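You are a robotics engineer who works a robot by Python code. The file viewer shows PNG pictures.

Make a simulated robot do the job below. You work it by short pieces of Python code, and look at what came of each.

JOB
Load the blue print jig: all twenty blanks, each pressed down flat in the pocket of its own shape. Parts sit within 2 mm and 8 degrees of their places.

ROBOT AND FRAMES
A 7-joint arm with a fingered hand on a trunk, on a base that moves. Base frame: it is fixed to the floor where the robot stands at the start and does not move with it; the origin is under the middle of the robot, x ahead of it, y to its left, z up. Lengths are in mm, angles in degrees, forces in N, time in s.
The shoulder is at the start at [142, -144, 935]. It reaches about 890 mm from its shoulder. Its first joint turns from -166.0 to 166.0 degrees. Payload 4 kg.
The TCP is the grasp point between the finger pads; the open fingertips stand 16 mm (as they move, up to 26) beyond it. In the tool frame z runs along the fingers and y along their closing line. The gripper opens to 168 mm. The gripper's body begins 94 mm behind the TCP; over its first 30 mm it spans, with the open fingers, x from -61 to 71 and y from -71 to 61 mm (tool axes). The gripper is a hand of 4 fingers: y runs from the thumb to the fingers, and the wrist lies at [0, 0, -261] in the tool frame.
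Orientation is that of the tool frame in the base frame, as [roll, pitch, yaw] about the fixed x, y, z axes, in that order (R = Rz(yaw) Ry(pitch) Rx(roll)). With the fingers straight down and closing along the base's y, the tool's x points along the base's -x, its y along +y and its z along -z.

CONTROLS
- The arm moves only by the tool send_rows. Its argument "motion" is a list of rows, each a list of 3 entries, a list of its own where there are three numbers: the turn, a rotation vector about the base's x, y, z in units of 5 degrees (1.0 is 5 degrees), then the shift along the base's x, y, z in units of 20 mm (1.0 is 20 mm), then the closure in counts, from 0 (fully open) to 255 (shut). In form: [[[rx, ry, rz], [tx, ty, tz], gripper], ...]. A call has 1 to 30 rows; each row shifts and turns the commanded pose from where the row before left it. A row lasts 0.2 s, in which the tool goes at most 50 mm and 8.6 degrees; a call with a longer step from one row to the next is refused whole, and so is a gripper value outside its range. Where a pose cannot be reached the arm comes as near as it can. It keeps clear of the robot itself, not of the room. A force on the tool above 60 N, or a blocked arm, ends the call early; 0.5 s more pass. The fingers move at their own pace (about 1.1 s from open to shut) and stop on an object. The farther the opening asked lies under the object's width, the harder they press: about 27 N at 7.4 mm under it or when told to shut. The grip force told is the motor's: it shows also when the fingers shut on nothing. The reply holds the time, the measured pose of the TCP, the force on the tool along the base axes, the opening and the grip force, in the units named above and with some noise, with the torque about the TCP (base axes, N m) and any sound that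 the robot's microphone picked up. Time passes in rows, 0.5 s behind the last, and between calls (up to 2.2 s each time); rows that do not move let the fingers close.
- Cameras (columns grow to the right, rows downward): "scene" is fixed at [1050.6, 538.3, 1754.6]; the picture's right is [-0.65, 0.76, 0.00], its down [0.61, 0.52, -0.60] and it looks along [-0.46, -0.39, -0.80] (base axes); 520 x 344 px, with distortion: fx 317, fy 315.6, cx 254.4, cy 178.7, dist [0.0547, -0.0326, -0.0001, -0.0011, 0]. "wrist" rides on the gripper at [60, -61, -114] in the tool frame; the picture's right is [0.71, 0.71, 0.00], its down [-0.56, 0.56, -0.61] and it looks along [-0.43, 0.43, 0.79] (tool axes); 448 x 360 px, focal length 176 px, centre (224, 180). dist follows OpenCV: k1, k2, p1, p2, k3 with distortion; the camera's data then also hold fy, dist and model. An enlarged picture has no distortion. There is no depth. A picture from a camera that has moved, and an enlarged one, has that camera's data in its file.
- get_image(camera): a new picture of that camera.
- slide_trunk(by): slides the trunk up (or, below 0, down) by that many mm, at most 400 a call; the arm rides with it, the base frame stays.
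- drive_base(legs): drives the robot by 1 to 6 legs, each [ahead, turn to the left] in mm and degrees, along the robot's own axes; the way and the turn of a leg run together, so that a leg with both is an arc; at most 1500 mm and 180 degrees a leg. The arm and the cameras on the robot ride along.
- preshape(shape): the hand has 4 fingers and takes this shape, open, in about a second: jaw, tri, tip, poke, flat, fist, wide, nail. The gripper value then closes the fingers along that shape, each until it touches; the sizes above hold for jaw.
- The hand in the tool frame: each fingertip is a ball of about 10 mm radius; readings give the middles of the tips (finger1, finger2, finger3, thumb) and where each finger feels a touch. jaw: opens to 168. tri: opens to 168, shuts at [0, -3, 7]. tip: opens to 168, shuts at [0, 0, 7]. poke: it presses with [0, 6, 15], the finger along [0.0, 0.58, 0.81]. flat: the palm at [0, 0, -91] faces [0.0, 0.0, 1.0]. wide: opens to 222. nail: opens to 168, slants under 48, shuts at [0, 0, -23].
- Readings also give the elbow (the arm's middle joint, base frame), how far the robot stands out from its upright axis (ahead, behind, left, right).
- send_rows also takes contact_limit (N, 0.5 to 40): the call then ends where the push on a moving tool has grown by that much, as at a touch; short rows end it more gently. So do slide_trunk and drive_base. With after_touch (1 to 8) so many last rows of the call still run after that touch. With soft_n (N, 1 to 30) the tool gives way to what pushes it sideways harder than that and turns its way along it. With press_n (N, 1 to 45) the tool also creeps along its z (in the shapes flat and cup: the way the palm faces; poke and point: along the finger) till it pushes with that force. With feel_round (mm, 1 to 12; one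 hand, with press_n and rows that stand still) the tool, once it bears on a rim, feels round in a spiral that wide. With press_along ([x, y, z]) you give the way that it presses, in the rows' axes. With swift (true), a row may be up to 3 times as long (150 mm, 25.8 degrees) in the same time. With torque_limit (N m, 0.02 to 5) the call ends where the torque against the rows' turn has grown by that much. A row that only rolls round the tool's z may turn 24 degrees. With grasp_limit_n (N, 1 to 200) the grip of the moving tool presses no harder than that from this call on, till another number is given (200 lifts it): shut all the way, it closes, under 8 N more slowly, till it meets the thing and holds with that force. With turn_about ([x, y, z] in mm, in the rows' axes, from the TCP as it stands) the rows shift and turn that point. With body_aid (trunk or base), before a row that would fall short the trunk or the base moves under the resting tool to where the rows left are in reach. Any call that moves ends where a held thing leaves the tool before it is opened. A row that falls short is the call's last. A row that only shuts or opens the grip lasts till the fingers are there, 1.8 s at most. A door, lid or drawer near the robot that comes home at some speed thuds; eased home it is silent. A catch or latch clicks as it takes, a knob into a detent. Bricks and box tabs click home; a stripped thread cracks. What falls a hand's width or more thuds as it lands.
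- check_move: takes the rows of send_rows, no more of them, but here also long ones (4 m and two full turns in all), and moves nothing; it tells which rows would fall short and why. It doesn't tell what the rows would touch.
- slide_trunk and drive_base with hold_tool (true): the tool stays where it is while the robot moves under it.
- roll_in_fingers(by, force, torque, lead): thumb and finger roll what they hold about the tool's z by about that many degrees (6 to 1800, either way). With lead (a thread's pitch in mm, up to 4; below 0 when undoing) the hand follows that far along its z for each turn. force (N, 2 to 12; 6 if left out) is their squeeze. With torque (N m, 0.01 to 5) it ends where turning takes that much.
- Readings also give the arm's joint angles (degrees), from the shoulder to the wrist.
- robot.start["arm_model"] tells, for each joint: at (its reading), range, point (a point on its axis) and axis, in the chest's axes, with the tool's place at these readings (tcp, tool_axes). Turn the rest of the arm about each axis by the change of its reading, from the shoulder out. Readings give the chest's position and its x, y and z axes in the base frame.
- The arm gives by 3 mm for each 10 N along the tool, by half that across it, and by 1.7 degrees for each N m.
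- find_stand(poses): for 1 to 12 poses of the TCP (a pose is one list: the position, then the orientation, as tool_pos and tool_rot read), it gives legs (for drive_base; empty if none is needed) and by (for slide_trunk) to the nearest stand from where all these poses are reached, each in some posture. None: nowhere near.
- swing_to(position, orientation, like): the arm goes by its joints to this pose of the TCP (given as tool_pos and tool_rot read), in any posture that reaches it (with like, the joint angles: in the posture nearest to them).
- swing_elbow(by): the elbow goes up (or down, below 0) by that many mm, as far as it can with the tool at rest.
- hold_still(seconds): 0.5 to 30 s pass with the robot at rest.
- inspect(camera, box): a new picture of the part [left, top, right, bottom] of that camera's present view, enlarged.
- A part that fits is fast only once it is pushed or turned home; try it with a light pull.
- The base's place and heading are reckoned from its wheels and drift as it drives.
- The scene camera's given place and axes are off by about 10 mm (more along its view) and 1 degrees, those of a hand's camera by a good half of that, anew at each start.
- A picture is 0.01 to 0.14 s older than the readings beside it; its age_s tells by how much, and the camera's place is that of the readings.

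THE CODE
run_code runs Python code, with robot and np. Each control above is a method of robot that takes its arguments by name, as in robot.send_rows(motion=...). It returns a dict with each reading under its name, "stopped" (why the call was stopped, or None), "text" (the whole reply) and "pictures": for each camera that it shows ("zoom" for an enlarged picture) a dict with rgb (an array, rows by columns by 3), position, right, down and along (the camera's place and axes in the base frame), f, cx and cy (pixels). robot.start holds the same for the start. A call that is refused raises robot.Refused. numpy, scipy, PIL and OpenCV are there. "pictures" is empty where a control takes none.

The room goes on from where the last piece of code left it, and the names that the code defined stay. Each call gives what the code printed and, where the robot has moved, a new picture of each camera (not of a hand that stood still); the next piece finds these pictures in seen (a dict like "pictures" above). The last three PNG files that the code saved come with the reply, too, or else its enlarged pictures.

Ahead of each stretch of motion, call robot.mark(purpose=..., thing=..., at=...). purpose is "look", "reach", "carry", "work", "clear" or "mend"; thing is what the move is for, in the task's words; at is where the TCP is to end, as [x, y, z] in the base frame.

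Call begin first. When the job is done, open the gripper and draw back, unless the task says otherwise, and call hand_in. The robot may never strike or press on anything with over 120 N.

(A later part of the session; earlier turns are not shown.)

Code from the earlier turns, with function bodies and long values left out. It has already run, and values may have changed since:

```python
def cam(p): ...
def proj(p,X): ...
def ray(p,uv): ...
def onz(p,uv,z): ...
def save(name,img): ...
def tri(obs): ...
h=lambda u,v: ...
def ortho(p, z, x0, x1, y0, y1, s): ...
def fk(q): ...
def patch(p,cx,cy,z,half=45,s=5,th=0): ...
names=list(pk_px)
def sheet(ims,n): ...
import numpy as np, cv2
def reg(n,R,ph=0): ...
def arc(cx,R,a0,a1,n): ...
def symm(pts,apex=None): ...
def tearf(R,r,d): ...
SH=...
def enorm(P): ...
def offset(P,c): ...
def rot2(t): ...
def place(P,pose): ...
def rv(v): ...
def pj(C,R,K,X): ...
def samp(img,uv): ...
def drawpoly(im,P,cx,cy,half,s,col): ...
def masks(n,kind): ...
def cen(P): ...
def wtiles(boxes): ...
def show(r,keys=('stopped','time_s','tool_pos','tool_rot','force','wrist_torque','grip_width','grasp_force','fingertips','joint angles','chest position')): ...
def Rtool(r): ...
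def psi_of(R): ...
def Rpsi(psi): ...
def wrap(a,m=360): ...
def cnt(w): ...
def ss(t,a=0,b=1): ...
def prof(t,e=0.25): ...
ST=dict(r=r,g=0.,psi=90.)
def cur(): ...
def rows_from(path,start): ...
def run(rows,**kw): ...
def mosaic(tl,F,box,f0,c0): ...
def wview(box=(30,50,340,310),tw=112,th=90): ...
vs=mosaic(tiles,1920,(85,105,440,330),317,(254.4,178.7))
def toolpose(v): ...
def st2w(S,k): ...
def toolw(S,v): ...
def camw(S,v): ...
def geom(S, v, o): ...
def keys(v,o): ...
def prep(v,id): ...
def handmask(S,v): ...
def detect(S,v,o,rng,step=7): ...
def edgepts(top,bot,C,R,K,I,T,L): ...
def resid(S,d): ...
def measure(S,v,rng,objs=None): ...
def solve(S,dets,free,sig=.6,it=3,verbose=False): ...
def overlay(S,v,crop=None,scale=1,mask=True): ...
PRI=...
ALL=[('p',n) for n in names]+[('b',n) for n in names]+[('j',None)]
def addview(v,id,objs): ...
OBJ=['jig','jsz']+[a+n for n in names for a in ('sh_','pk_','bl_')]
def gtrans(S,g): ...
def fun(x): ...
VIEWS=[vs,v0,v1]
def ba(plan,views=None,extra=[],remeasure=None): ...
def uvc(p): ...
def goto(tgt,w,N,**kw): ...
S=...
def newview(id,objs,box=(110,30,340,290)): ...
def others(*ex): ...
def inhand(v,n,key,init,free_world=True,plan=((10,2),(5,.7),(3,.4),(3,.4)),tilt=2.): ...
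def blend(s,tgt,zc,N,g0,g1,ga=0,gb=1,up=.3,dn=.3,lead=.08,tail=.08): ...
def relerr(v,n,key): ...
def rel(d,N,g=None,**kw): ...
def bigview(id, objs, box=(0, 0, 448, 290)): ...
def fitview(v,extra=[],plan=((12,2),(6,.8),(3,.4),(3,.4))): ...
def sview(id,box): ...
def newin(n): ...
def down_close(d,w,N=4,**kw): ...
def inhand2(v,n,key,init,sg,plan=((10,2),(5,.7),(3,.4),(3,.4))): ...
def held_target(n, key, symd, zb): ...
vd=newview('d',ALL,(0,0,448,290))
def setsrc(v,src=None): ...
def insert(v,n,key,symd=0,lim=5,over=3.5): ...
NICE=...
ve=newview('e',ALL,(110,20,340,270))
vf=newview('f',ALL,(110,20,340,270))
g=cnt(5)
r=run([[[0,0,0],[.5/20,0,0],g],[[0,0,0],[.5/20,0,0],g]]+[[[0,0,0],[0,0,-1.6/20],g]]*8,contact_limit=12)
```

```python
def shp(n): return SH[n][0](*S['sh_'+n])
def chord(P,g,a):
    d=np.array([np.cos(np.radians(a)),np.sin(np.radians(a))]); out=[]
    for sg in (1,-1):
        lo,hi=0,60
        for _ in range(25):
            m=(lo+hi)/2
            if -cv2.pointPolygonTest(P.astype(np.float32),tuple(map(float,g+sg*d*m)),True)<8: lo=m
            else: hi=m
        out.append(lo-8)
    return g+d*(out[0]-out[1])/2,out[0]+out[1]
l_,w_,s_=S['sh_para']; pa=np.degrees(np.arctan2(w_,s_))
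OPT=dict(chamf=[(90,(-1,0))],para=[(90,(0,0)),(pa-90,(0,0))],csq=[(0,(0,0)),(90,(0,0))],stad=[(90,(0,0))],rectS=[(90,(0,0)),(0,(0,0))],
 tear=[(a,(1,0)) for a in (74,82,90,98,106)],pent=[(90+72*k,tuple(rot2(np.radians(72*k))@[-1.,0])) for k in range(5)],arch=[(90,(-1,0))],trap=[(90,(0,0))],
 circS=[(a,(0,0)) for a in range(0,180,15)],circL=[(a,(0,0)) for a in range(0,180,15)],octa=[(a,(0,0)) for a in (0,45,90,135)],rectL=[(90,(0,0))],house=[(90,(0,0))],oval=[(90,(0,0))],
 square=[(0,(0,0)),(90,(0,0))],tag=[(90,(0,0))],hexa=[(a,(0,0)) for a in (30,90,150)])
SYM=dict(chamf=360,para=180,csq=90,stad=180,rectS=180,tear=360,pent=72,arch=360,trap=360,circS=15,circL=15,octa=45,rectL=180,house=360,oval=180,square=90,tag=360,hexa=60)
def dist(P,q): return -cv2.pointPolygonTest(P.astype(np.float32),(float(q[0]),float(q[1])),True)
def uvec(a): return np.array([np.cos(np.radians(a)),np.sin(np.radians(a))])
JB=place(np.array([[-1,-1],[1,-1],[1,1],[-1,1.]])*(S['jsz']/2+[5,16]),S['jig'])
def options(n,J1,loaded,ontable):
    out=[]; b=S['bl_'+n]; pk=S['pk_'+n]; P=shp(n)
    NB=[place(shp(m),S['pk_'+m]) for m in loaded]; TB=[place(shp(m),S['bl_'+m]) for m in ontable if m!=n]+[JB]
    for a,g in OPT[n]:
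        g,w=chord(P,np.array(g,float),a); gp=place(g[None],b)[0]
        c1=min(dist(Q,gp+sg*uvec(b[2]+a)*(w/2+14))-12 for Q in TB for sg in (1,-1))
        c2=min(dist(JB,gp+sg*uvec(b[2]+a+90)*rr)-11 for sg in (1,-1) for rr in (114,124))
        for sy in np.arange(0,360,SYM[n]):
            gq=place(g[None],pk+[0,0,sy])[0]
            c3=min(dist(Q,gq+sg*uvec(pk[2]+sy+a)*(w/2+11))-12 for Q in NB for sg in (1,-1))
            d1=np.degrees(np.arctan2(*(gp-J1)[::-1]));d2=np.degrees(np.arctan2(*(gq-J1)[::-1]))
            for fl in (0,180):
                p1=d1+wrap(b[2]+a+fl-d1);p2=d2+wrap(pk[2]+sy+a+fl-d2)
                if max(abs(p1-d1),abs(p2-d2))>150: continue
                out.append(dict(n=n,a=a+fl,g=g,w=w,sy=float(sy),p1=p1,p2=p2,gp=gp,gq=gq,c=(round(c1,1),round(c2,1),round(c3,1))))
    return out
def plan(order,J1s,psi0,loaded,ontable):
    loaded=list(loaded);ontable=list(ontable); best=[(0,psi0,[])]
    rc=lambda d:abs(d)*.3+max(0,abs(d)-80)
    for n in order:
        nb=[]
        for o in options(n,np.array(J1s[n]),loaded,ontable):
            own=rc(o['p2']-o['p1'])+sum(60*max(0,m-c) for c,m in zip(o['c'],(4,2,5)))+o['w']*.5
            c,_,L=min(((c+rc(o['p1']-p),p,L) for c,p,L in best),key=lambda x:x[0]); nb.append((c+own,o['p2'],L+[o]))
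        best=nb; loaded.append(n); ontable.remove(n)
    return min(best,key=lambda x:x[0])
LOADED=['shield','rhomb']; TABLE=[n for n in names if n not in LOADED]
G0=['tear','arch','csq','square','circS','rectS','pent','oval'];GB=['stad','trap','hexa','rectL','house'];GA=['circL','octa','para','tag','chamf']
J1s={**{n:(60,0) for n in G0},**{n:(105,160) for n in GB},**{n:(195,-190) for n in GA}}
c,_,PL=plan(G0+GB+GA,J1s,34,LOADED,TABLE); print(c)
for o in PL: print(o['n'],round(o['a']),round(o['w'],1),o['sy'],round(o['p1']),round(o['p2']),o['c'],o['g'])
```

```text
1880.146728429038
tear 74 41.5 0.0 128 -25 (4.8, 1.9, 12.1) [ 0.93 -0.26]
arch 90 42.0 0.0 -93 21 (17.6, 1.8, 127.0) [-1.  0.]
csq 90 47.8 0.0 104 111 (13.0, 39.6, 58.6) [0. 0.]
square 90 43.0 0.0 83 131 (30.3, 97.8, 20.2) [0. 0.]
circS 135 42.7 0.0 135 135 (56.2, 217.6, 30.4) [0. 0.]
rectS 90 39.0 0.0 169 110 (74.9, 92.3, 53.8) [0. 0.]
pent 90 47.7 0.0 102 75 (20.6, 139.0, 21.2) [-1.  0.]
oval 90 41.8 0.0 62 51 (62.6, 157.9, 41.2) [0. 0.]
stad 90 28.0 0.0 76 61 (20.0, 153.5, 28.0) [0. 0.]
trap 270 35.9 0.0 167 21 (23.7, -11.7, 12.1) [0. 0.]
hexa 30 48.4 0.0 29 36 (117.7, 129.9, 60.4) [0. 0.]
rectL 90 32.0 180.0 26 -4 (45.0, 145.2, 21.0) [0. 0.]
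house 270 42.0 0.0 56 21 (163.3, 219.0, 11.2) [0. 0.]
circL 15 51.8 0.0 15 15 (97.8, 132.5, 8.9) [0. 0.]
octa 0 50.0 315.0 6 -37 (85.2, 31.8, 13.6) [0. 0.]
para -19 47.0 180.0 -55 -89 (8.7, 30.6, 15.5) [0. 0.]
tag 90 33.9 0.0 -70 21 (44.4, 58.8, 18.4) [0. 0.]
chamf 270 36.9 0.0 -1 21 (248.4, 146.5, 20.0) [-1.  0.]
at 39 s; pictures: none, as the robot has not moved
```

```python
VN=[100]
def vid(): VN[0]+=1; return str(VN[0])
def sync(v):
    t,R=toolw(S,v); ST['cmd']=np.r_[t,ST['psi']+wrap(psi_of(R)-ST['psi'])]; ST['R']=R
def sendpath(path,extra=[],pre=[],level=False,check=True,**kw):
    Rz,_=st2w(S,ST['stand']); s=ST['cmd'].copy()
    rows=rows_from(path,s)
    for x in rows: x[1]=(Rz.T@np.array(x[1])).tolist()
    if level:   # take out the hand's small lean on the way
        z=-ST['R'][:,2]; e=np.degrees(np.cross(z,[0,0,1.])); e=Rz.T@e; rows[0][0][0]+=e[0]/5; rows[0][0][1]+=e[1]/5
    rows=pre+rows+extra
    if check:
        c=robot.check_move(motion=rows)['text']
        if not c.startswith('every row is in reach'): print(c); raise RuntimeError('reach')
    r=run(rows,**kw); ST['cmd']=np.array(path[-1][:4]); return r
def hop(s,tgt,zc,g0,g1,a,b,nu,nd,vmax=42):
    d=np.array(tgt,float)-s; L=np.linalg.norm(d[:2])
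    for e in (.3,.22,.15,.1):
        M=max(5,int(np.ceil(max(L/vmax,abs(d[3])/8.4)/(1-e))))
        if M+a+b<=26: break
    N=max(M+a+b,nu+nd); M=N-a-b; k=np.arange(1,N+1)
    P=s+np.outer(prof((k-a)/M,e),d)
    P[:,2]=s[2]+(zc-s[2])*prof(k/nu,.35)+(tgt[2]-zc)*prof((k-(N-nd))/nd,.4)
    return np.c_[P,g0+(g1-g0)*ss(k,a,N-b-1)]
ZG=840.7
def reach(o,zc=884,level=False):
    n=o['n']; b=S['bl_'+n]; gp=place(o['g'][None],b)[0]; psi=o['p1']+wrap(b[2]+o['a']-o['p1'])
    robot.mark(purpose='reach',thing=NICE[n],at=[float(gp[0]),float(gp[1]),ZG])
    sendpath(hop(ST['cmd'],[*gp,ZG,psi],max(zc,ST['cmd'][2]) if ST['cmd'][2]<900 else ST['cmd'][2],ST['g'],cnt(o['w']+o.get('gap',12)),1,2,3,6),level=level)
    return look_pick(o)
def look_pick(o):
    n=o['n']; v=newview(vid(),ALL,(110,20,448,270)); fitview(v); sync(v); o['vp']=v
    b=S['bl_'+n]; c=ST['cmd']; gp=place(o['g'][None],b)[0]
    d=[d for d in v['det'] if d['o']==('b',n)][0]
    print('grip point in hand',rot2(-np.radians(c[3]-90))@(gp-c[:2]),'z',c[2].round(2),'turn',wrap(b[2]+o['a']-c[3]).round(2),'res',np.median(abs(resid(S,d))).round(2),len(d['I']),'lean',np.degrees(ST['R'][:2,2]),'touch',ST['r'].get('touch'))
    save('o.png',overlay(S,v,(200,280,700,740),1.4)); return v
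LOADED=['shield','rhomb']; PRI['z']=(np.array([820,13,840,3.8,.5]),[.4,3,20,2,1])
r=ST['r']; ST['cmd']=np.array([518.2,-25.2,867.5,34.2]); ST['R']=Rtool(r); print(ST['psi'])
o=PL[0]; v=reach(o)
```

```text
34.165252850284276
stopped: None | time_s: 43.6 | tool_pos: [385.1, 316.7, 840.4] | tool_rot: [-179.8, -0.2, -141.9] | force: [0.0, 0.6, 0.0] | wrist_torque: [-0.01, 0.01, 0.01] | grip_width: 53.1 | grasp_force: 0.1 | fingertips: [[123.7, 0.0, -12.0], [-0.3, 35.6, 6.2], [-123.9, 0.6, -11.9], [0.5, -35.6, 6.6]] | joint angles: [-11.5, -48.9, 11.7, 119.8, 0.0, 48.6, -67.8] | chest position: [0.7, -0.1, 1014.9]
view 101 [-0.2  -0.16  0.79  0.1  -0.05 -0.04] +- [0.04 0.03 0.05] objs 6 res 0.46
grip point in hand [1.65 1.92] z 840.93 turn -0.08 res 0.72 92 lean [-0.02 -0.17] touch None
at 44 s; pictures: scene, wrist, o.png
```

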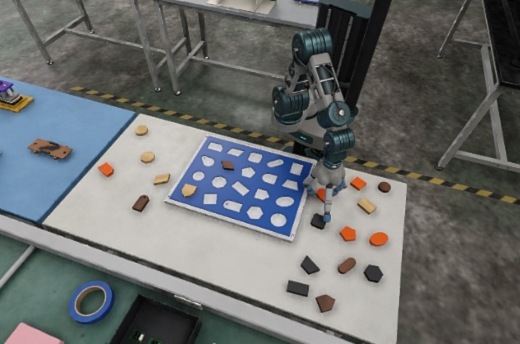

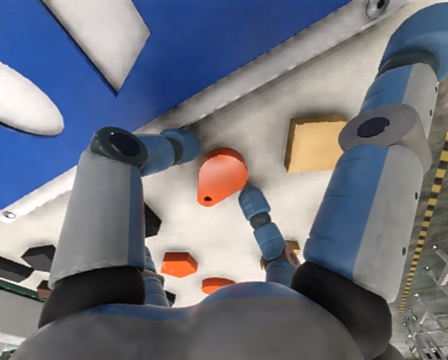

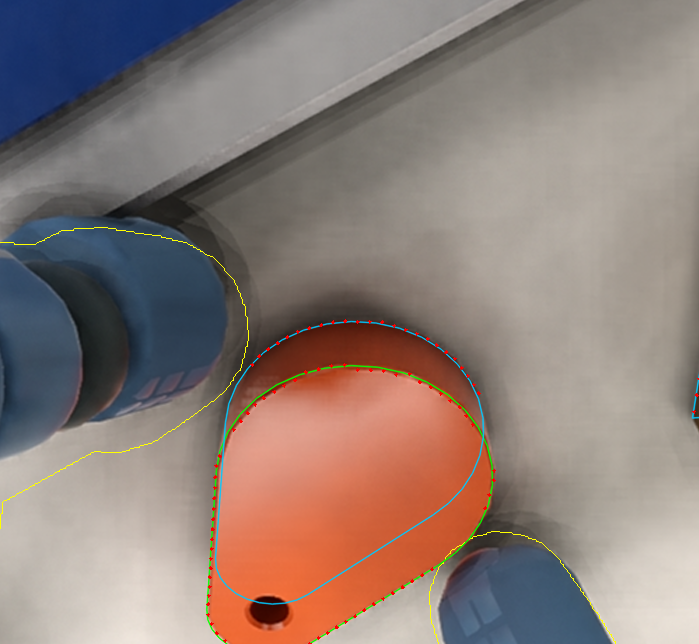

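```python
def refine(v,plan=((4,.5),(3,.4)),extra=[],quiet=True):
    if v not in VIEWS: VIEWS.append(v)
    ins=[k for k in S if k[:3]=='in_']; hs=[o[2] for u in VIEWS for o in u['objs'] if o[0]=='h']
    for rng,sig in plan:
        measure(S,v,rng)
        free=OBJ+['z','sc','he','bs','bw','ch']+ins+hs+[k for k in S if k[:2]=='st' and k!='st0']+['v_'+u['id'] for u in VIEWS if u['kind']=='w']+extra
        sd=solve(S,[d for u in VIEWS for d in u['det']],free,sig,2)
    print('z',S['z'],'he',S['he'],'view',S.get('v_'+v['id']),[(d['o'][1],float(np.median(abs(resid(S,d))).round(2))) for d in v['det']])
    return sd
class VL(list):
    def __contains__(self,v): return any(v is u for u in self)
VIEWS=VL(VIEWS)
def pickinfo(o):
    v=o['vp']; n=o['n']; sync(v); b=S['bl_'+n]; c=ST['cmd']; gp=place(o['g'][None],b)[0]
    print('grip point in hand',rot2(-np.radians(c[3]-90))@(gp-c[:2]),'z',c[2].round(2),'turn',wrap(b[2]+o['a']-c[3]).round(2),'shape',S['sh_'+n]); return gp-c[:2]
refine(v); pickinfo(o); save('o.png',overlay(S,v,(200,280,700,800),2))
```

```text
z [820.02  13.12 840.47   4.03   0.6 ] he [ 2.85 -0.35  2.28 -0.01 -0.19 -0.13] view [-0.07  0.01  0.7   0.06 -0.02 -0.02] [('trap', 0.05), ('csq', 0.09), ('rectS', 0.17), ('tear', 0.31), ('pent', 0.22), ('arch', 0.32)]
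grip point in hand [1.51 1.93] z 840.84 turn 0.03 shape [20.89  9.83 30.92]
at 44 s; pictures: o.png
```

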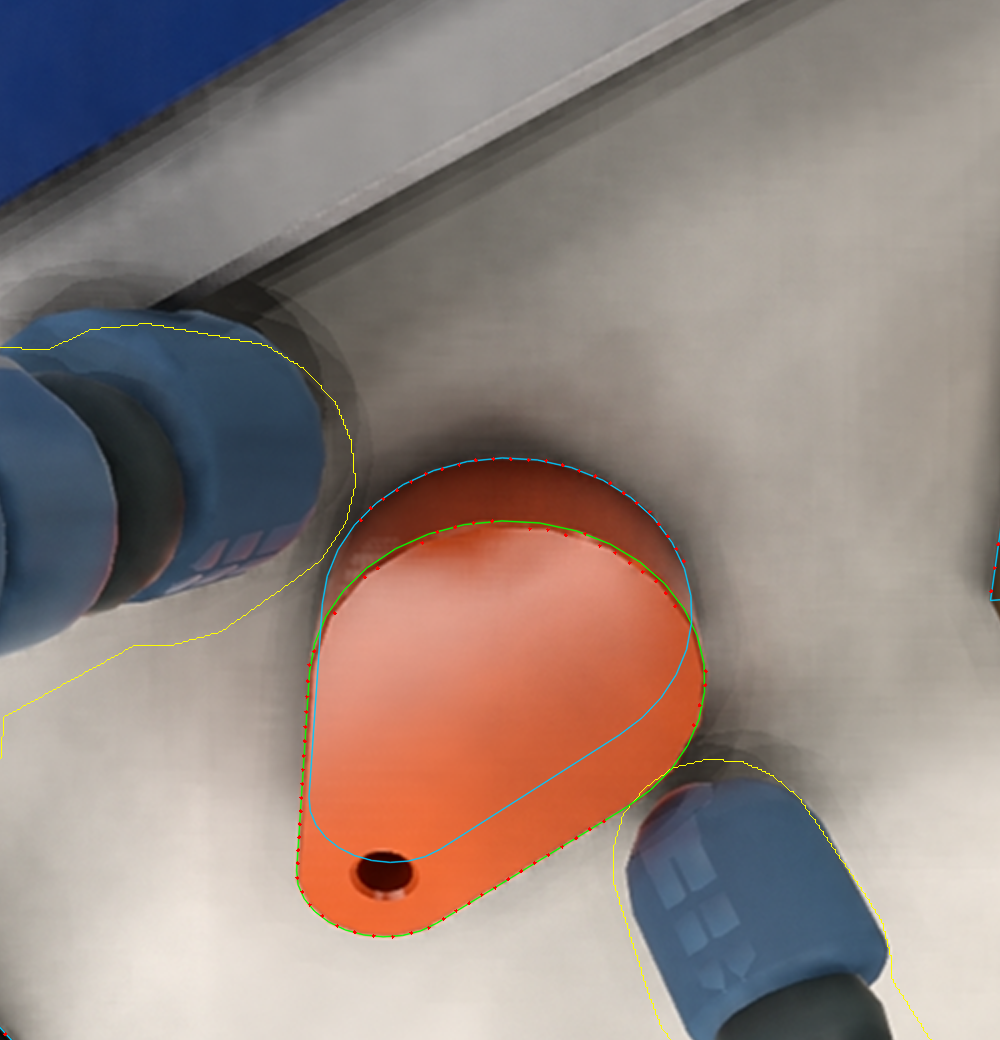

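```python
def closerows(o,d,dz=0):
    Rz,_=st2w(S,ST['stand']); e=Rz.T@np.r_[d,dz]
    ST['cmd'][:3]+=np.r_[d,dz]
    return [[[0,0,0],(e/20).tolist(),cnt(o['w']+5)],[[0,0,0],[0,0,0],cnt(o['w']-6)]]
def expect(o):
    n=o['n']; c=ST['cmd']; b=S['bl_'+n]
    return np.r_[rot2(-np.radians(c[3]-90))@(b[:2]-c[:2]),b[2]-c[3]+90,S['z'][0]+S['z'][1]-c[2],0,0]
d=pickinfo(o); pre=closerows(o,d); o['e']=expect(o); g=pre[-1][2]; c=ST['cmd']
robot.mark(purpose='carry',thing=NICE['tear'],at=[*S['pk_tear'][:2],858])
r=sendpath(np.array([[c[0],c[1],c[2]+z,c[3],g] for z in (3,10,18)]),pre=pre,grasp_limit_n=3.5); print(r.get('touch'))
ALL.remove(('b','tear')); TABLE.remove('tear')
v=newview(vid(),ALL,(110,20,340,270)); print(o['e']); inhand2(v,'tear','h'+v['id'],o['e'],[3,3,5,2,4,4]); o['e1']=S['h'+v['id']].copy()
save('o.png',overlay(S,v,(200,280,700,800),2))
```

```text
grip point in hand [1.51 1.93] z 840.84 turn 0.03 shape [20.89  9.83 30.92]
stopped: None | time_s: 45.6 | tool_pos: [384.6, 319.5, 858.7] | tool_rot: [-179.8, -0.1, -141.9] | force: [1.1, -0.2, -0.7] | wrist_torque: [-0.04, 0.02, 0.0] | grip_width: 40.0 | grasp_force: 3.8 | fingertips: [[111.0, 0.0, -2.0], [-0.2, 29.2, 6.8], [-108.7, 0.1, -1.8], [-0.7, -29.0, 6.3]] | joint angles: [-11.9, -48.6, 9.9, 117.9, 0.1, 52.2, -67.7] | chest position: [0.7, 0.0, 1014.9]
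[None, [1.1, 21.3, 6.1], None, [0.9, -21.1, 5.8]]
[-0.96 -0.01 16.03 -7.7   0.    0.  ]
h102 [-1.74 -0.3  15.92 -6.62 -0.61  1.11] +- [0.13 0.12 0.23 0.34 0.75 0.28] n 80 res 0.17 | view [-0.13  0.25  0.11] +- [0.05 0.04 0.06] 4 0.22
at 46 s; pictures: scene, wrist, o.png
```

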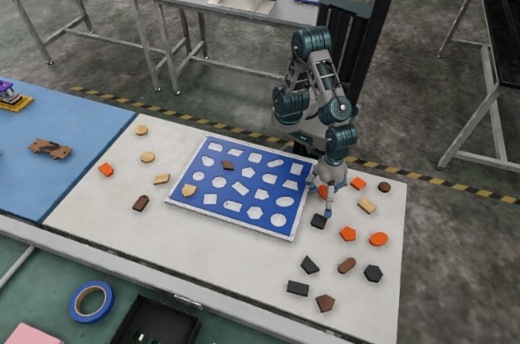

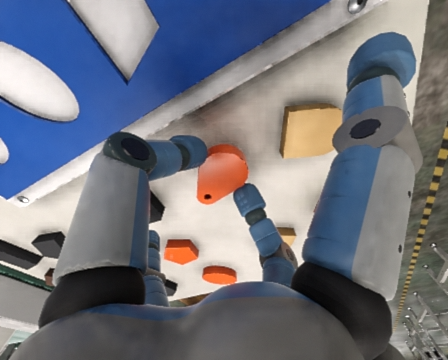

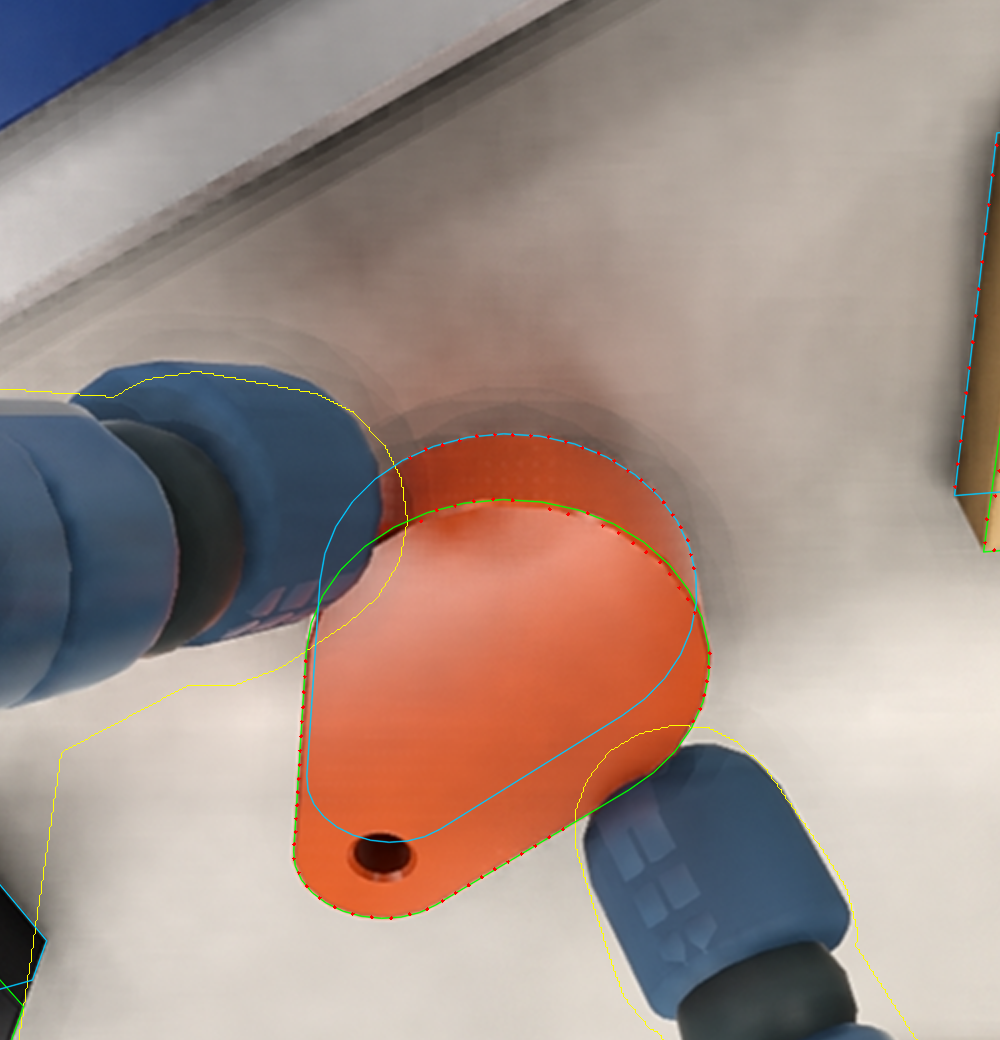

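```python
def place_target(o,e,zb):
    n=o['n']; pk=S['pk_'+n]; psi=o['p2']+(wrap(pk[2]+o['sy']-e[2]+90-o['p2']) if n[:4]!='circ' else 0)
    return np.array([*(pk[:2]-rot2(np.radians(psi-90))@e[:2]),zb+S['z'][1]-e[3],psi])
def look_place(o,e,sg=(3,3,5,1,2,2)):
    n=o['n']; v=newview(vid(),ALL,(0,0,448,290)); key='h'+v['id']; inhand2(v,n,key,e,sg); o['vh']=v; o['key']=key; sync(v)
    p,zb=relerr(v,n,key); print('off pocket',p[:2]-S['pk_'+n][:2],wrap(p[2]-S['pk_'+n][2]-o['sy']).round(2),'underside',zb.min().round(2),zb.max().round(2),'touch',ST['r'].get('touch'))
    save('o.png',overlay(S,v,(620,400,1140,900),1.6)); return v
sync(v); tg=place_target(o,o['e1'],846.5)
sendpath(hop(ST['cmd'],tg,885,ST['g'],ST['g'],1,1,3,4))
v=look_place(o,o['e1'])
```

```text
stopped: None | time_s: 51.2 | tool_pos: [551.4, -96.7, 865.8] | tool_rot: [-180.0, 0.1, 64.9] | force: [0.0, 0.1, -0.3] | wrist_torque: [-0.02, 0.01, -0.01] | grip_width: 38.5 | grasp_force: 3.8 | fingertips: [[108.5, -0.2, -1.5], [0.1, 28.5, 6.2], [-108.7, 0.1, -1.8], [0.2, -29.0, 6.6]] | joint angles: [15.4, -6.3, 10.3, 115.9, 0.0, 53.7, 16.3] | chest position: [0.7, -0.2, 1014.9]
h103 [-1.98 -1.26 15.73 -6.61  1.44  2.28] +- [0.11 0.12 0.23 0.3  0.69 0.3 ] n 80 res 0.28 | view [-0.12  0.62 -0.39] +- [0.03 0.02 0.04] 10 0.42
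off pocket [0.98 1.78] -0.12 underside 844.21 846.69 touch [None, [0.9, 19.7, 6.0], None, [0.6, -22.2, 7.5]]
at 51 s; pictures: scene, wrist, o.png
```

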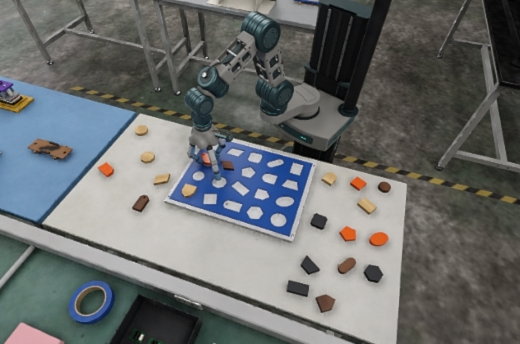

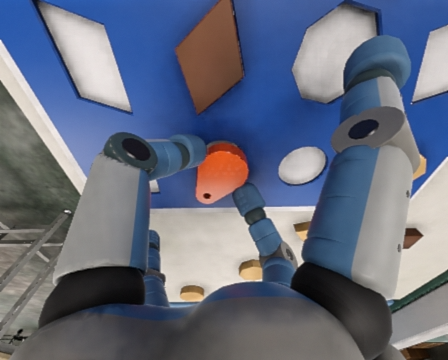

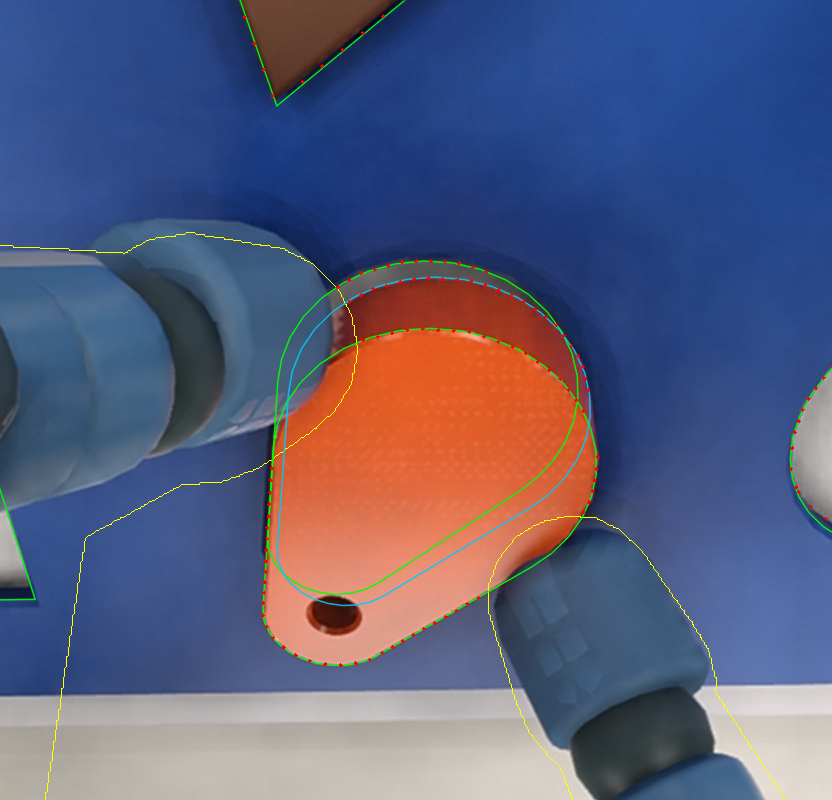

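```python
refine(v); p,zb=relerr(v,'tear',o['key']); print(S[o['key']],p-S['pk_tear'],zb.min(),zb.max(),S['in_rhomb']-np.r_[S['pk_rhomb'],0,0,0],S['in_shield']-np.r_[S['pk_shield'],0,0,0]); sync(v)
save('o.png',overlay(S,v))
```

```text
z [820.03  13.17 840.51   4.03   0.58] he [ 2.92 -0.4   2.25 -0.02 -0.18 -0.13] view [-0.1   0.4  -0.31  0.04  0.03 -0.07] [('para', 0.26), ('tear', 0.14), ('circS', 0.19), ('octa', 0.13), ('square', 0.06), ('para', 0.28), ('octa', 0.31), ('tag', 0.24), ('shield', 0.04), ('rhomb', 0.06), ('tear', 0.27)]
[-1.99 -1.29 15.69 -6.69  1.33  2.22] [ 0.95  1.69 -0.15] 844.1984298732808 846.5943844720277 [-0.31 -0.25  0.03 -0.37  0.78 -0.57] [-0.78 -0.33 -0.41  0.08 -0.33 -0.41]
at 51 s; pictures: o.png
```

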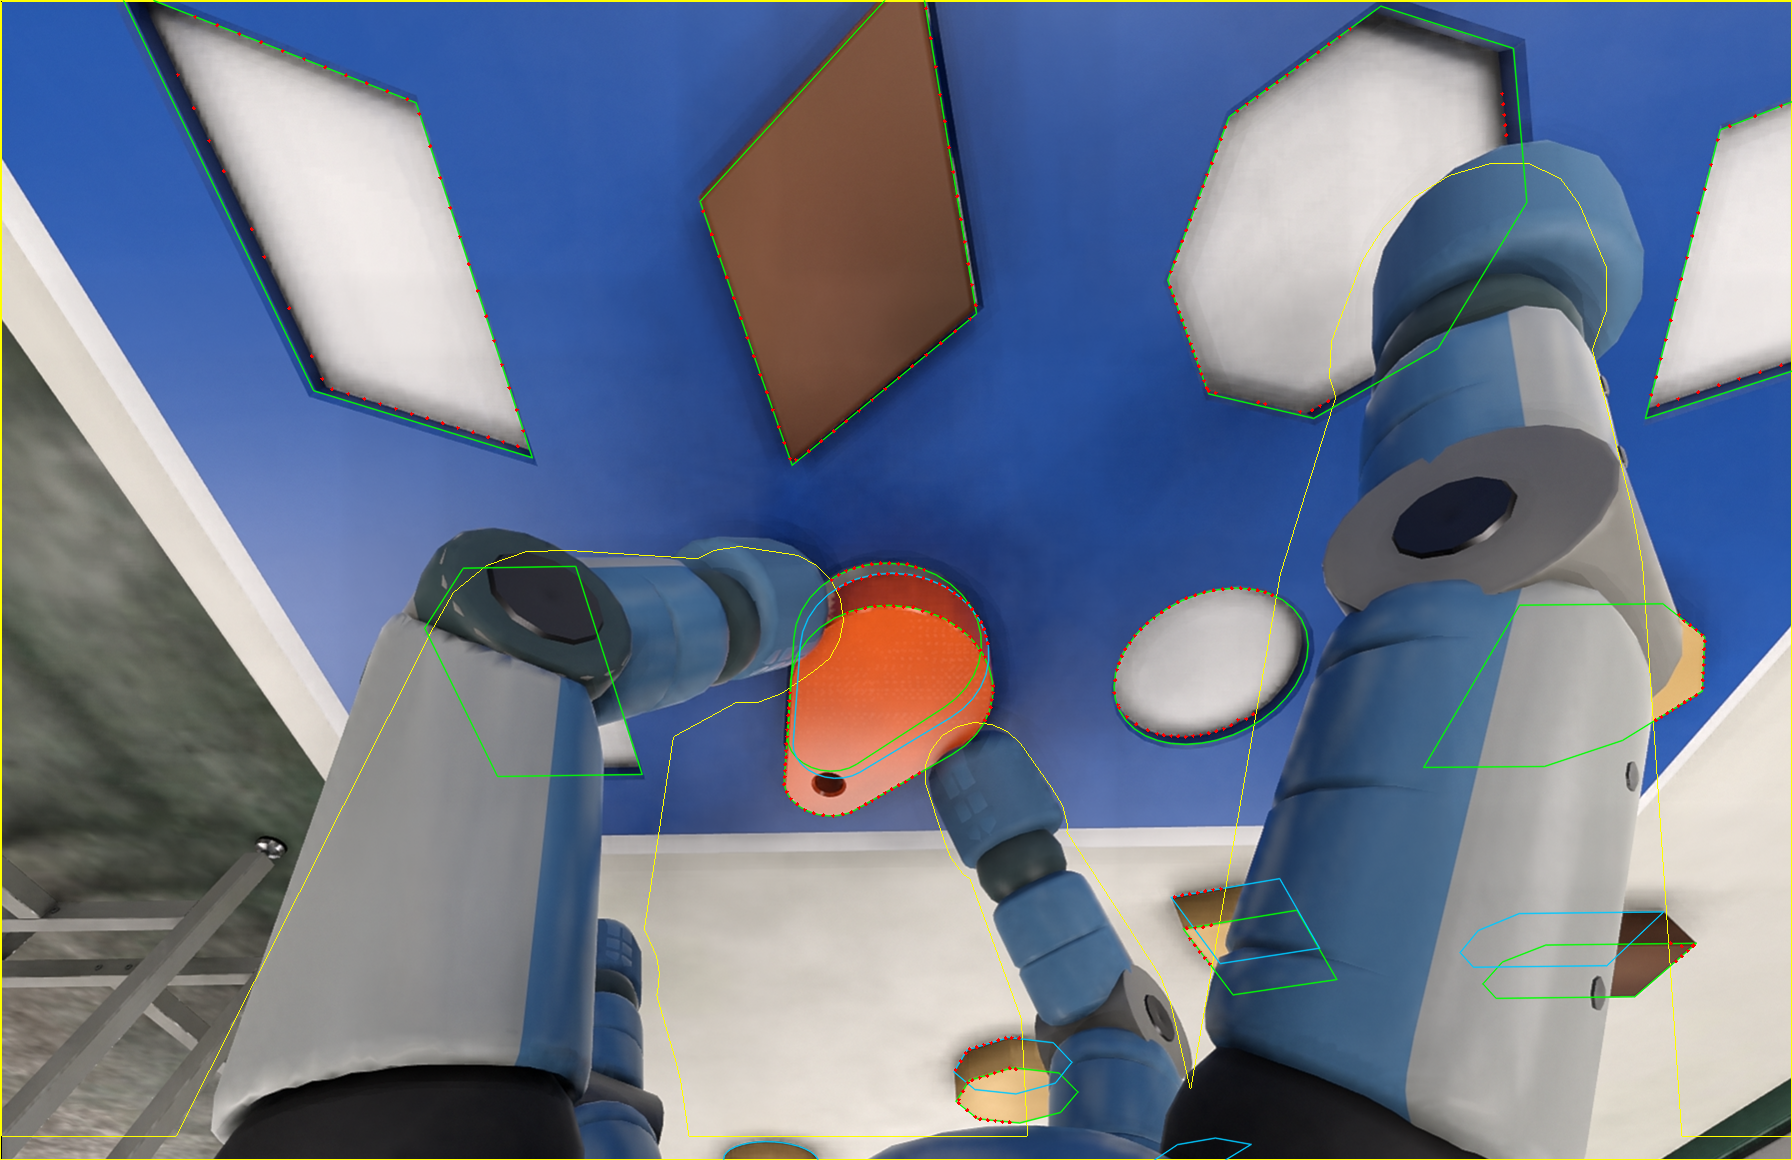

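```python
def insert(o,lim=3.5,dz0=1.,zend=855.5):
    n=o['n']; v=o['vh']; key=o['key']; sync(v); c=ST['cmd'].copy()
    p,zb=relerr(v,n,key); pk=S['pk_'+n]; d=pk[:2]-p[:2]; dth=0 if n[:4]=='circ' else wrap(pk[2]+o['sy']-p[2]); g=ST['g']
    print('correction',d,round(dth,2))
    robot.mark(purpose='carry',thing=NICE[n],at=[float(pk[0]),float(pk[1]),858.5])
    path=[[*(c[:2]+d*f),c[2]-dz0*k,c[3]+dth*f,g] for k,f in ((1,.75),(2,1))]
    z0=path[-1][2]; k=int(np.ceil((z0-zend)/1.6))
    path+=[[*path[-1][:2],z,path[-1][3],g] for z in np.linspace(z0,zend,k+1)[1:]]
    r=sendpath(np.array(path),contact_limit=lim); print(r.get('touch'))
    u=newview(vid(),ALL,(110,20,340,270)); k2='h'+u['id']; inhand2(u,n,k2,S[key],[2,2,3,.7,2,2]); sync(u); o['vi']=u
    p,zb=relerr(u,n,k2); print('TCP z',ST['cmd'][2].round(2),'off pocket',p[:2]-pk[:2],wrap(p[2]-pk[2]-o['sy']).round(2),'underside',zb.min().round(2),zb.max().round(2))
    save('o.png',overlay(S,u,(200,280,700,800),1.6)); o['pi']=p; o['zi']=zb
insert(o,dz0=.3)
```

```text
correction [-0.95 -1.69] 0.15
stopped: stopped in row 8: the force on the tool changed by as much as was asked; the commanded pose now lies on the row's line, as far along as the tool got | time_s: 53.5 | tool_pos: [550.1, -98.3, 858.9] | tool_rot: [179.9, 0.1, 64.9] | force: [-0.3, 1.1, -0.2] | wrist_torque: [0.01, -0.02, 0.04] | grip_width: 40.2 | grasp_force: 3.0 | fingertips: [[108.5, -0.2, -1.5], [0.1, 28.5, 6.2], [-108.7, 0.1, -1.8], [0.2, -29.4, 5.6]] | joint angles: [15.5, -6.3, 11.0, 116.6, 0.0, 52.3, 16.0] | chest position: [0.7, -0.1, 1014.9]
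[None, [0.9, 19.4, 5.9], None, [0.7, -21.9, 6.2]]
h104 [-1.97 -1.14 15.87 -6.5   0.65 -2.73] +- [0.13 0.12 0.22 0.31 0.73 0.31] n 72 res 0.26 | view [0.94 0.59 0.14] +- [0.04 0.03 0.06] 5 0.16
TCP z 858.31 off pocket [-0.18 -0.91] 0.05 underside 837.65 840.6
at 53 s; pictures: scene, wrist, o.png
```

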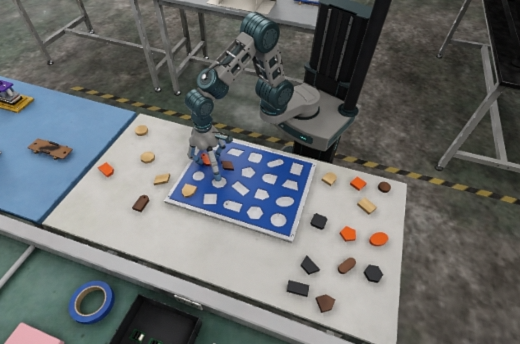

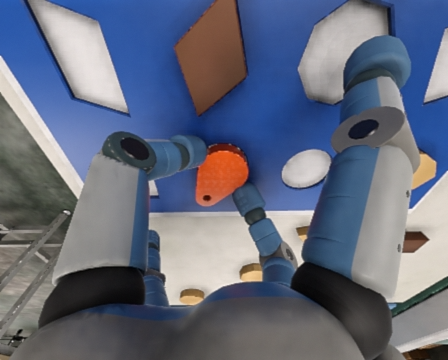

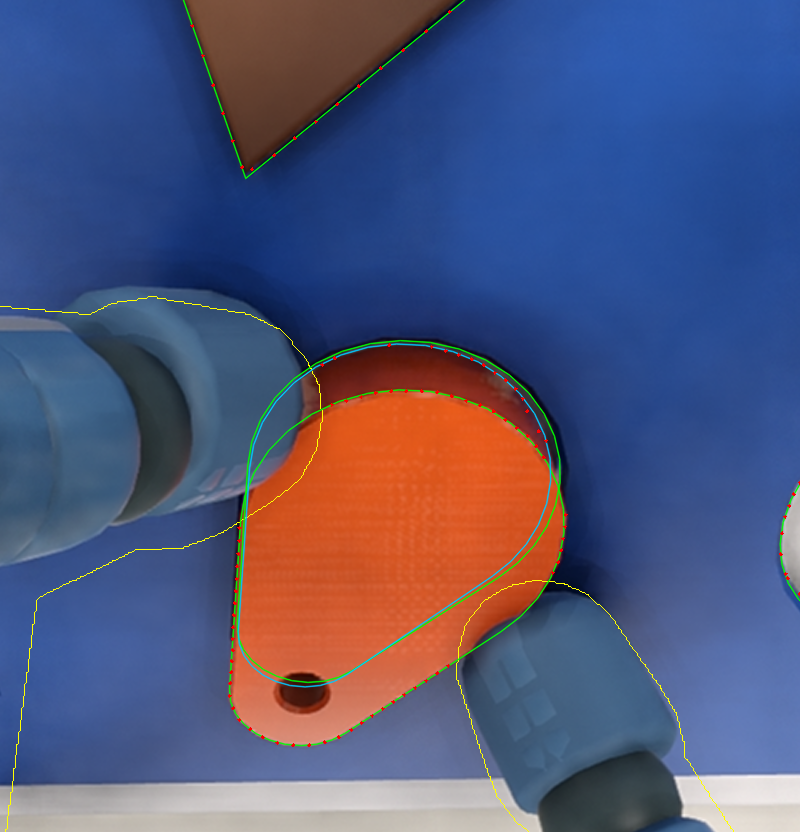

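```python
def release_rows(o):
    c=ST['cmd']; g=cnt(o['w']+6); return [[c[0],c[1],c[2]+z,c[3],gg] for z,gg in ((0.3,g),(4,g),(11,g))]
def loaded(n):
    newin(n); S['in_'+n][2]+=0; ALL.remove(('p',n)); ALL.append(('i',n)); LOADED.append(n)
robot.mark(purpose='work',thing=NICE['tear'],at=[*S['pk_tear'][:2],867])
r=sendpath(np.array(release_rows(o))); loaded('tear')
def look_in(n,box=(110,20,340,270)):
    v=newview(vid(),ALL,box); fitview(v,['in_'+n]); sync(v); print('seat',S['in_'+n]-np.r_[S['pk_'+n],0,0,0],'TCP',ST['cmd']); save('o.png',overlay(S,v,(200,280,700,800),1.6)); return v
v=look_in('tear')
```

```text
stopped: None | time_s: 55.2 | tool_pos: [548.8, -98.7, 869.5] | tool_rot: [179.9, 0.1, 64.9] | force: [0.0, -0.2, -0.4] | wrist_torque: [-0.01, -0.02, -0.03] | grip_width: 48.7 | grasp_force: 0.1 | fingertips: [[119.9, -0.8, -9.8], [-0.2, 33.8, 6.0], [-121.5, -0.2, -10.0], [-0.4, -33.2, 6.8]] | joint angles: [15.5, -6.2, 9.7, 115.9, 0.0, 54.3, 15.9] | chest position: [0.8, -0.2, 1014.9]
view 105 [ 1.08  0.59  0.01  0.01 -0.06 -0.07] +- [0.04 0.03 0.05] objs 7 res 0.17
seat [ 0.35  0.18 -0.51 -0.69 -0.96  0.07] TCP [549.97 -98.06 869.22 -25.3 ]
at 55 s; pictures: scene, wrist, o.png
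```

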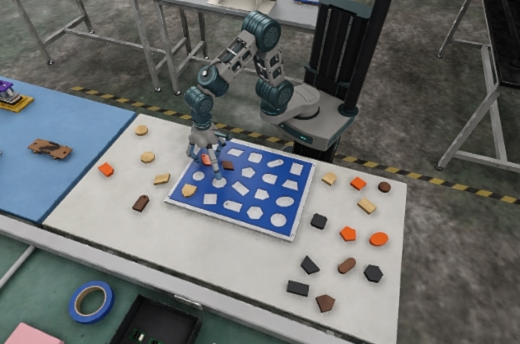

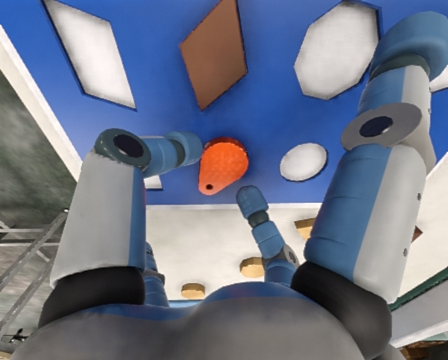

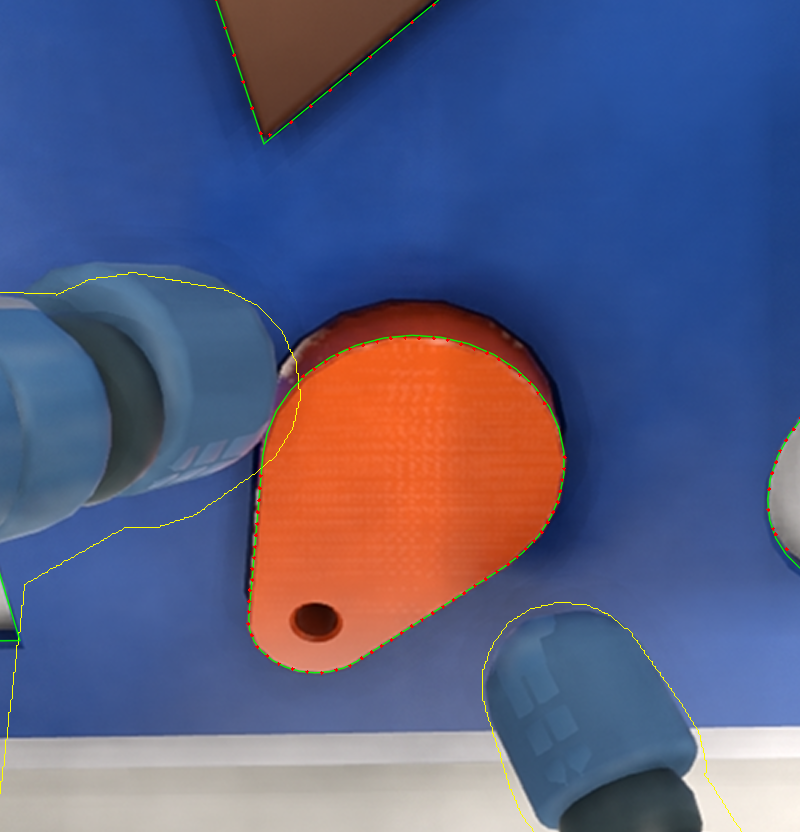

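```python
def press_path(o,c,off=(0,0)):
    n=o['n']; q=place(np.array([cen(shp(n))+off]),S['pk_'+n]+[0,0,o['sy']])[0]; g=cnt(6)
    return [[*(c[:2]+(q-c[:2])*f),z,c[3],gg] for f,z,gg in ((.5,871,cnt(o['w']*.5)),(1,870.5,g),(1,867.5,g),(1,865.2,g),(1,864.2,g))]
r=sendpath(np.array(press_path(o,ST['cmd'])),grasp_limit_n=200); print(r.get('touch'))
```

```text
stopped: stopped in row 5: the held thing left the tool; the commanded pose is now the measured one | time_s: 57.1 | tool_pos: [549.4, -102.5, 865.0] | tool_rot: [179.9, 0.1, 64.9] | force: [-0.2, -0.2, 2.0] | wrist_torque: [0.02, 0.04, 0.0] | grip_width: 8.5 | grasp_force: 11.8 | fingertips: [[109.8, -0.6, -1.9], [-0.7, 5.9, 2.4], [-109.5, 0.0, -1.8], [-0.7, -8.0, 4.7]] | joint angles: [15.9, -6.0, 10.3, 116.1, 0.0, 53.6, 15.4] | chest position: [0.7, -0.2, 1014.9]
None
at 57 s; pictures: scene, wrist
```

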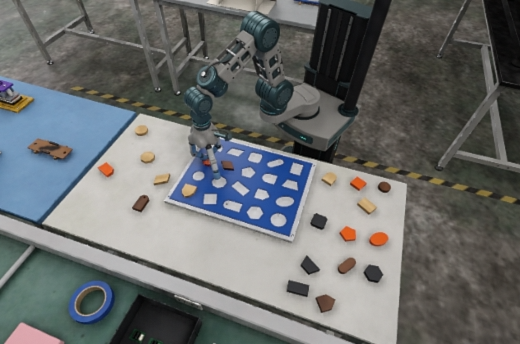

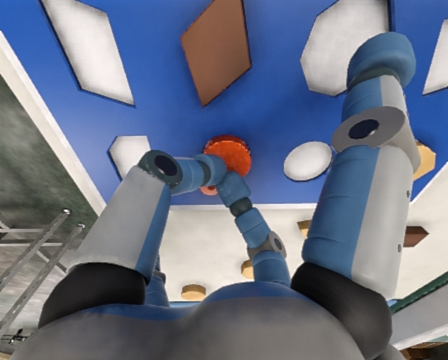

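```python
ZG=841.2
r=ST['r']; ST['cmd']=np.array([550.0,-102.3,865.0,-25.1])
o=PL[1]; v=reach(o,level=True); refine(v); pickinfo(o)
def check_seat(ns,show_=True):
    ims=[]
    for n in ns:
        C,R=camw(S,vs); X=np.r_[S['pk_'+n][:2],845]; Y=R@(X-C); u=254.4+317*Y[0]/Y[2];w=178.7+317*Y[1]/Y[2]
        sv=sview(vid(),(int(u-43),int(w-28),int(u-43)+86,int(w-28)+57)); sv['objs']=[('i',n)]
        for rng in (4,3):
            measure(S,sv,rng); ds=sv['det']+[d for u_ in SEAT.get(n,[]) for d in u_['det'] if d['o']==('i',n)]; sd=solve(S,ds,['in_'+n],.4,2)
        print(n,'seat',S['in_'+n]-np.r_[S['pk_'+n][:2],PRI['in_'+n][0][2],0,0,0],'+-',sd['in_'+n])
        sv['det']=[]; ims.append(cv2.resize(sv['rgb'][90:250,160:360],None,fx=2.5,fy=2.5,interpolation=cv2.INTER_CUBIC))
    if show_: save('seat.png',sheet(ims,min(len(ims),4)))
SEAT={}
check_seat(['tear','rhomb'])
```

```text
stopped: None | time_s: 61.7 | tool_pos: [303.5, 300.6, 842.2] | tool_rot: [-180.0, 0.0, -2.1] | force: [-0.5, -0.4, -0.7] | wrist_torque: [0.0, -0.02, 0.03] | grip_width: 53.5 | grasp_force: 0.1 | fingertips: [[123.9, -0.5, -12.9], [-0.3, 36.5, 6.9], [-124.1, 0.4, -12.8], [0.4, -37.1, 7.3]] | joint angles: [-54.6, 6.3, -9.4, 144.5, -0.1, 44.8, 140.5] | chest position: [0.7, 0.0, 1014.9]
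view 106 [ 0.57 -0.03 -0.57 -0.    0.01  0.01] +- [0.09 0.08 0.15] objs 1 res 0.31
grip point in hand [ 0.22 -1.16] z 841.08 turn 0.17 res 0.31 89 lean [-0.01  0.31] touch None
z [820.04  13.17 840.52   4.04   0.58] he [ 2.98 -0.43  2.28 -0.02 -0.19 -0.12] view [ 0.29 -0.01 -0.41 -0.    0.01  0.01] [('arch', 0.27)]
grip point in hand [ 0.25 -1.12] z 841.23 turn 0.12 shape [42.06 29.87]
tear seat [ 0.17  0.49  0.66 -0.08 -0.29  0.48] +- [1.02 1.25 0.85 1.71 1.01 1.7 ]
rhomb seat [-0.15  0.46  0.11 -0.05 -0.12  0.41] +- [1.07 1.11 0.98 1.74 1.51 1.57]
at 62 s; pictures: scene, wrist, o.png, seat.png
```

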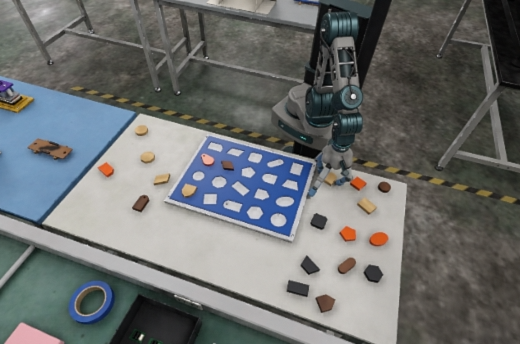

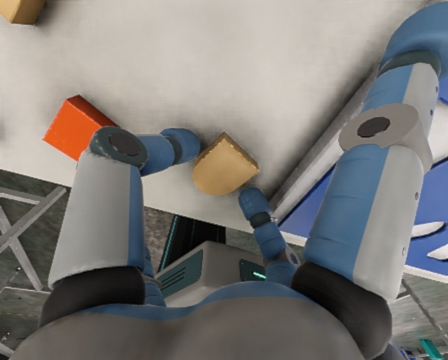

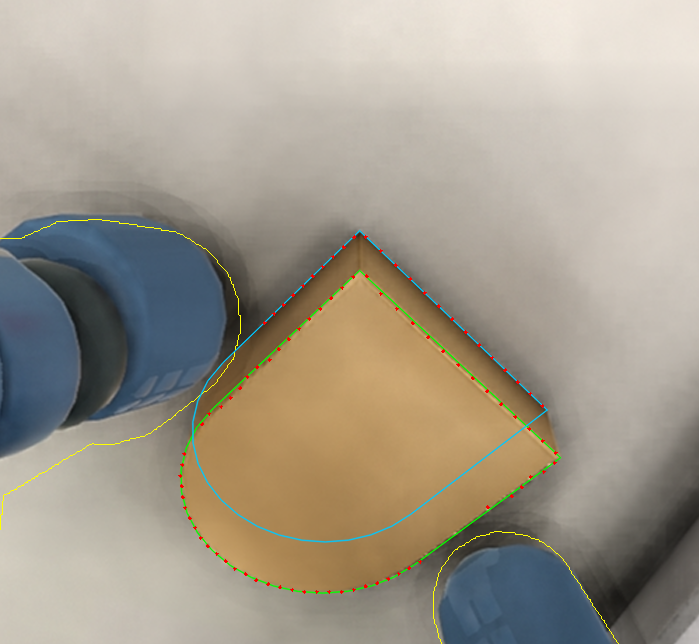

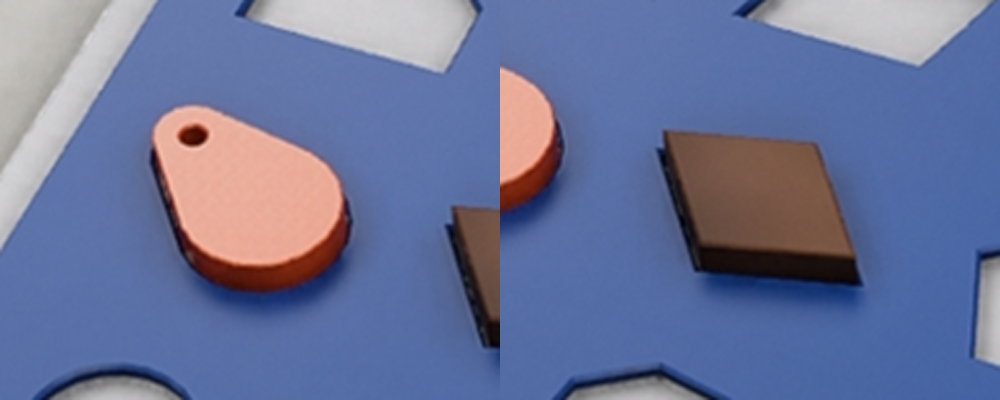

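```python
def carry(o,lim=3.5,under=4.5,zb=844.5,zc=885,tol=1.):
    n=o['n']; d=pickinfo(o); dz=ZG-ST['cmd'][2]
    pre=closerows(o,d if np.linalg.norm(d)>tol else d*0,dz if abs(dz)>.4 else 0); g=cnt(o['w']-under); pre[-1][2]=g
    o['e']=expect(o); tg=place_target(o,o['e'],zb)
    robot.mark(purpose='carry',thing=NICE[n],at=[float(tg[0]),float(tg[1]),858.5])
    path=hop(ST['cmd'],tg,zc,g,g,2,1,5,4)
    if len(path)+2>30: print('long',len(path))
    r=sendpath(path,pre=pre,grasp_limit_n=lim)
    ALL.remove(('b',n)); TABLE.remove(n); print('expected',o['e'])
    v=look_place(o,o['e']); refine(v); sync(v); p,z=relerr(v,n,o['key']); print('refined',S[o['key']],'off',p[:2]-S['pk_'+n][:2],wrap(p[2]-S['pk_'+n][2]-o['sy']).round(2),z.min().round(2),z.max().round(2))
def look_pick(o):
    n=o['n']; v=newview(vid(),ALL,(0,20,448,270)); fitview(v); sync(v); o['vp']=v; refine(v); pickinfo(o); print('touch',ST['r'].get('touch'))
    save('o.png',overlay(S,v,(640,280,1140,780),1.2)); return v
carry(o,3.5,4.3)
```

```text
grip point in hand [ 0.25 -1.12] z 841.23 turn 0.12 shape [42.06 29.87]
stopped: None | time_s: 67.7 | tool_pos: [459.7, 131.4, 864.5] | tool_rot: [179.9, 0.2, 110.3] | force: [0.2, -0.5, 0.2] | wrist_torque: [-0.01, 0.01, -0.01] | grip_width: 40.4 | grasp_force: 3.4 | fingertips: [[109.0, 0.3, -1.5], [0.0, 27.5, 6.0], [-109.9, -0.2, -2.0], [0.5, -29.2, 6.6]] | joint angles: [-6.0, -20.5, -4.4, 133.8, 0.4, 50.6, 5.9] | chest position: [0.7, 0.5, 1015.4]
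expected [  1.     0.   360.12  -8.02   0.     0.  ]
h109 [  0.81  -0.88 360.02  -8.04  -0.8   -0.56] +- [0.11 0.11 0.24 0.2  0.51 0.31] n 70 res 0.27 | view [-0.68  0.78  0.89] +- [0.02 0.02 0.03] 14 0.32
off pocket [-2.48  0.54] -0.31 underside 843.3 844.35 touch [None, [-0.2, 21.9, 7.7], None, [0.5, -20.9, 6.9]]
z [820.03  13.17 840.54   4.07   0.58] he [ 3.07 -0.44  2.26 -0.01 -0.18 -0.13] view [-0.54  0.61  0.81 -0.06 -0.   -0.  ] [('chamf', 0.44), ('para', 0.55), ('csq', 0.18), ('stad', 0.15), ('rectS', 0.11), ('pent', 0.15), ('trap', 0.06), ('octa', 0.22), ('rectL', 0.09), ('house', 0.13), ('square', 0.3), ('tag', 0.15), ('hexa', 0.08), (None, 0.07), ('arch', 0.26)]
refined [  0.82  -0.91 360.05  -8.04  -0.69  -0.47] off [-2.47  0.55] -0.24 843.29 844.21
at 68 s; pictures: scene, wrist, o.png
```

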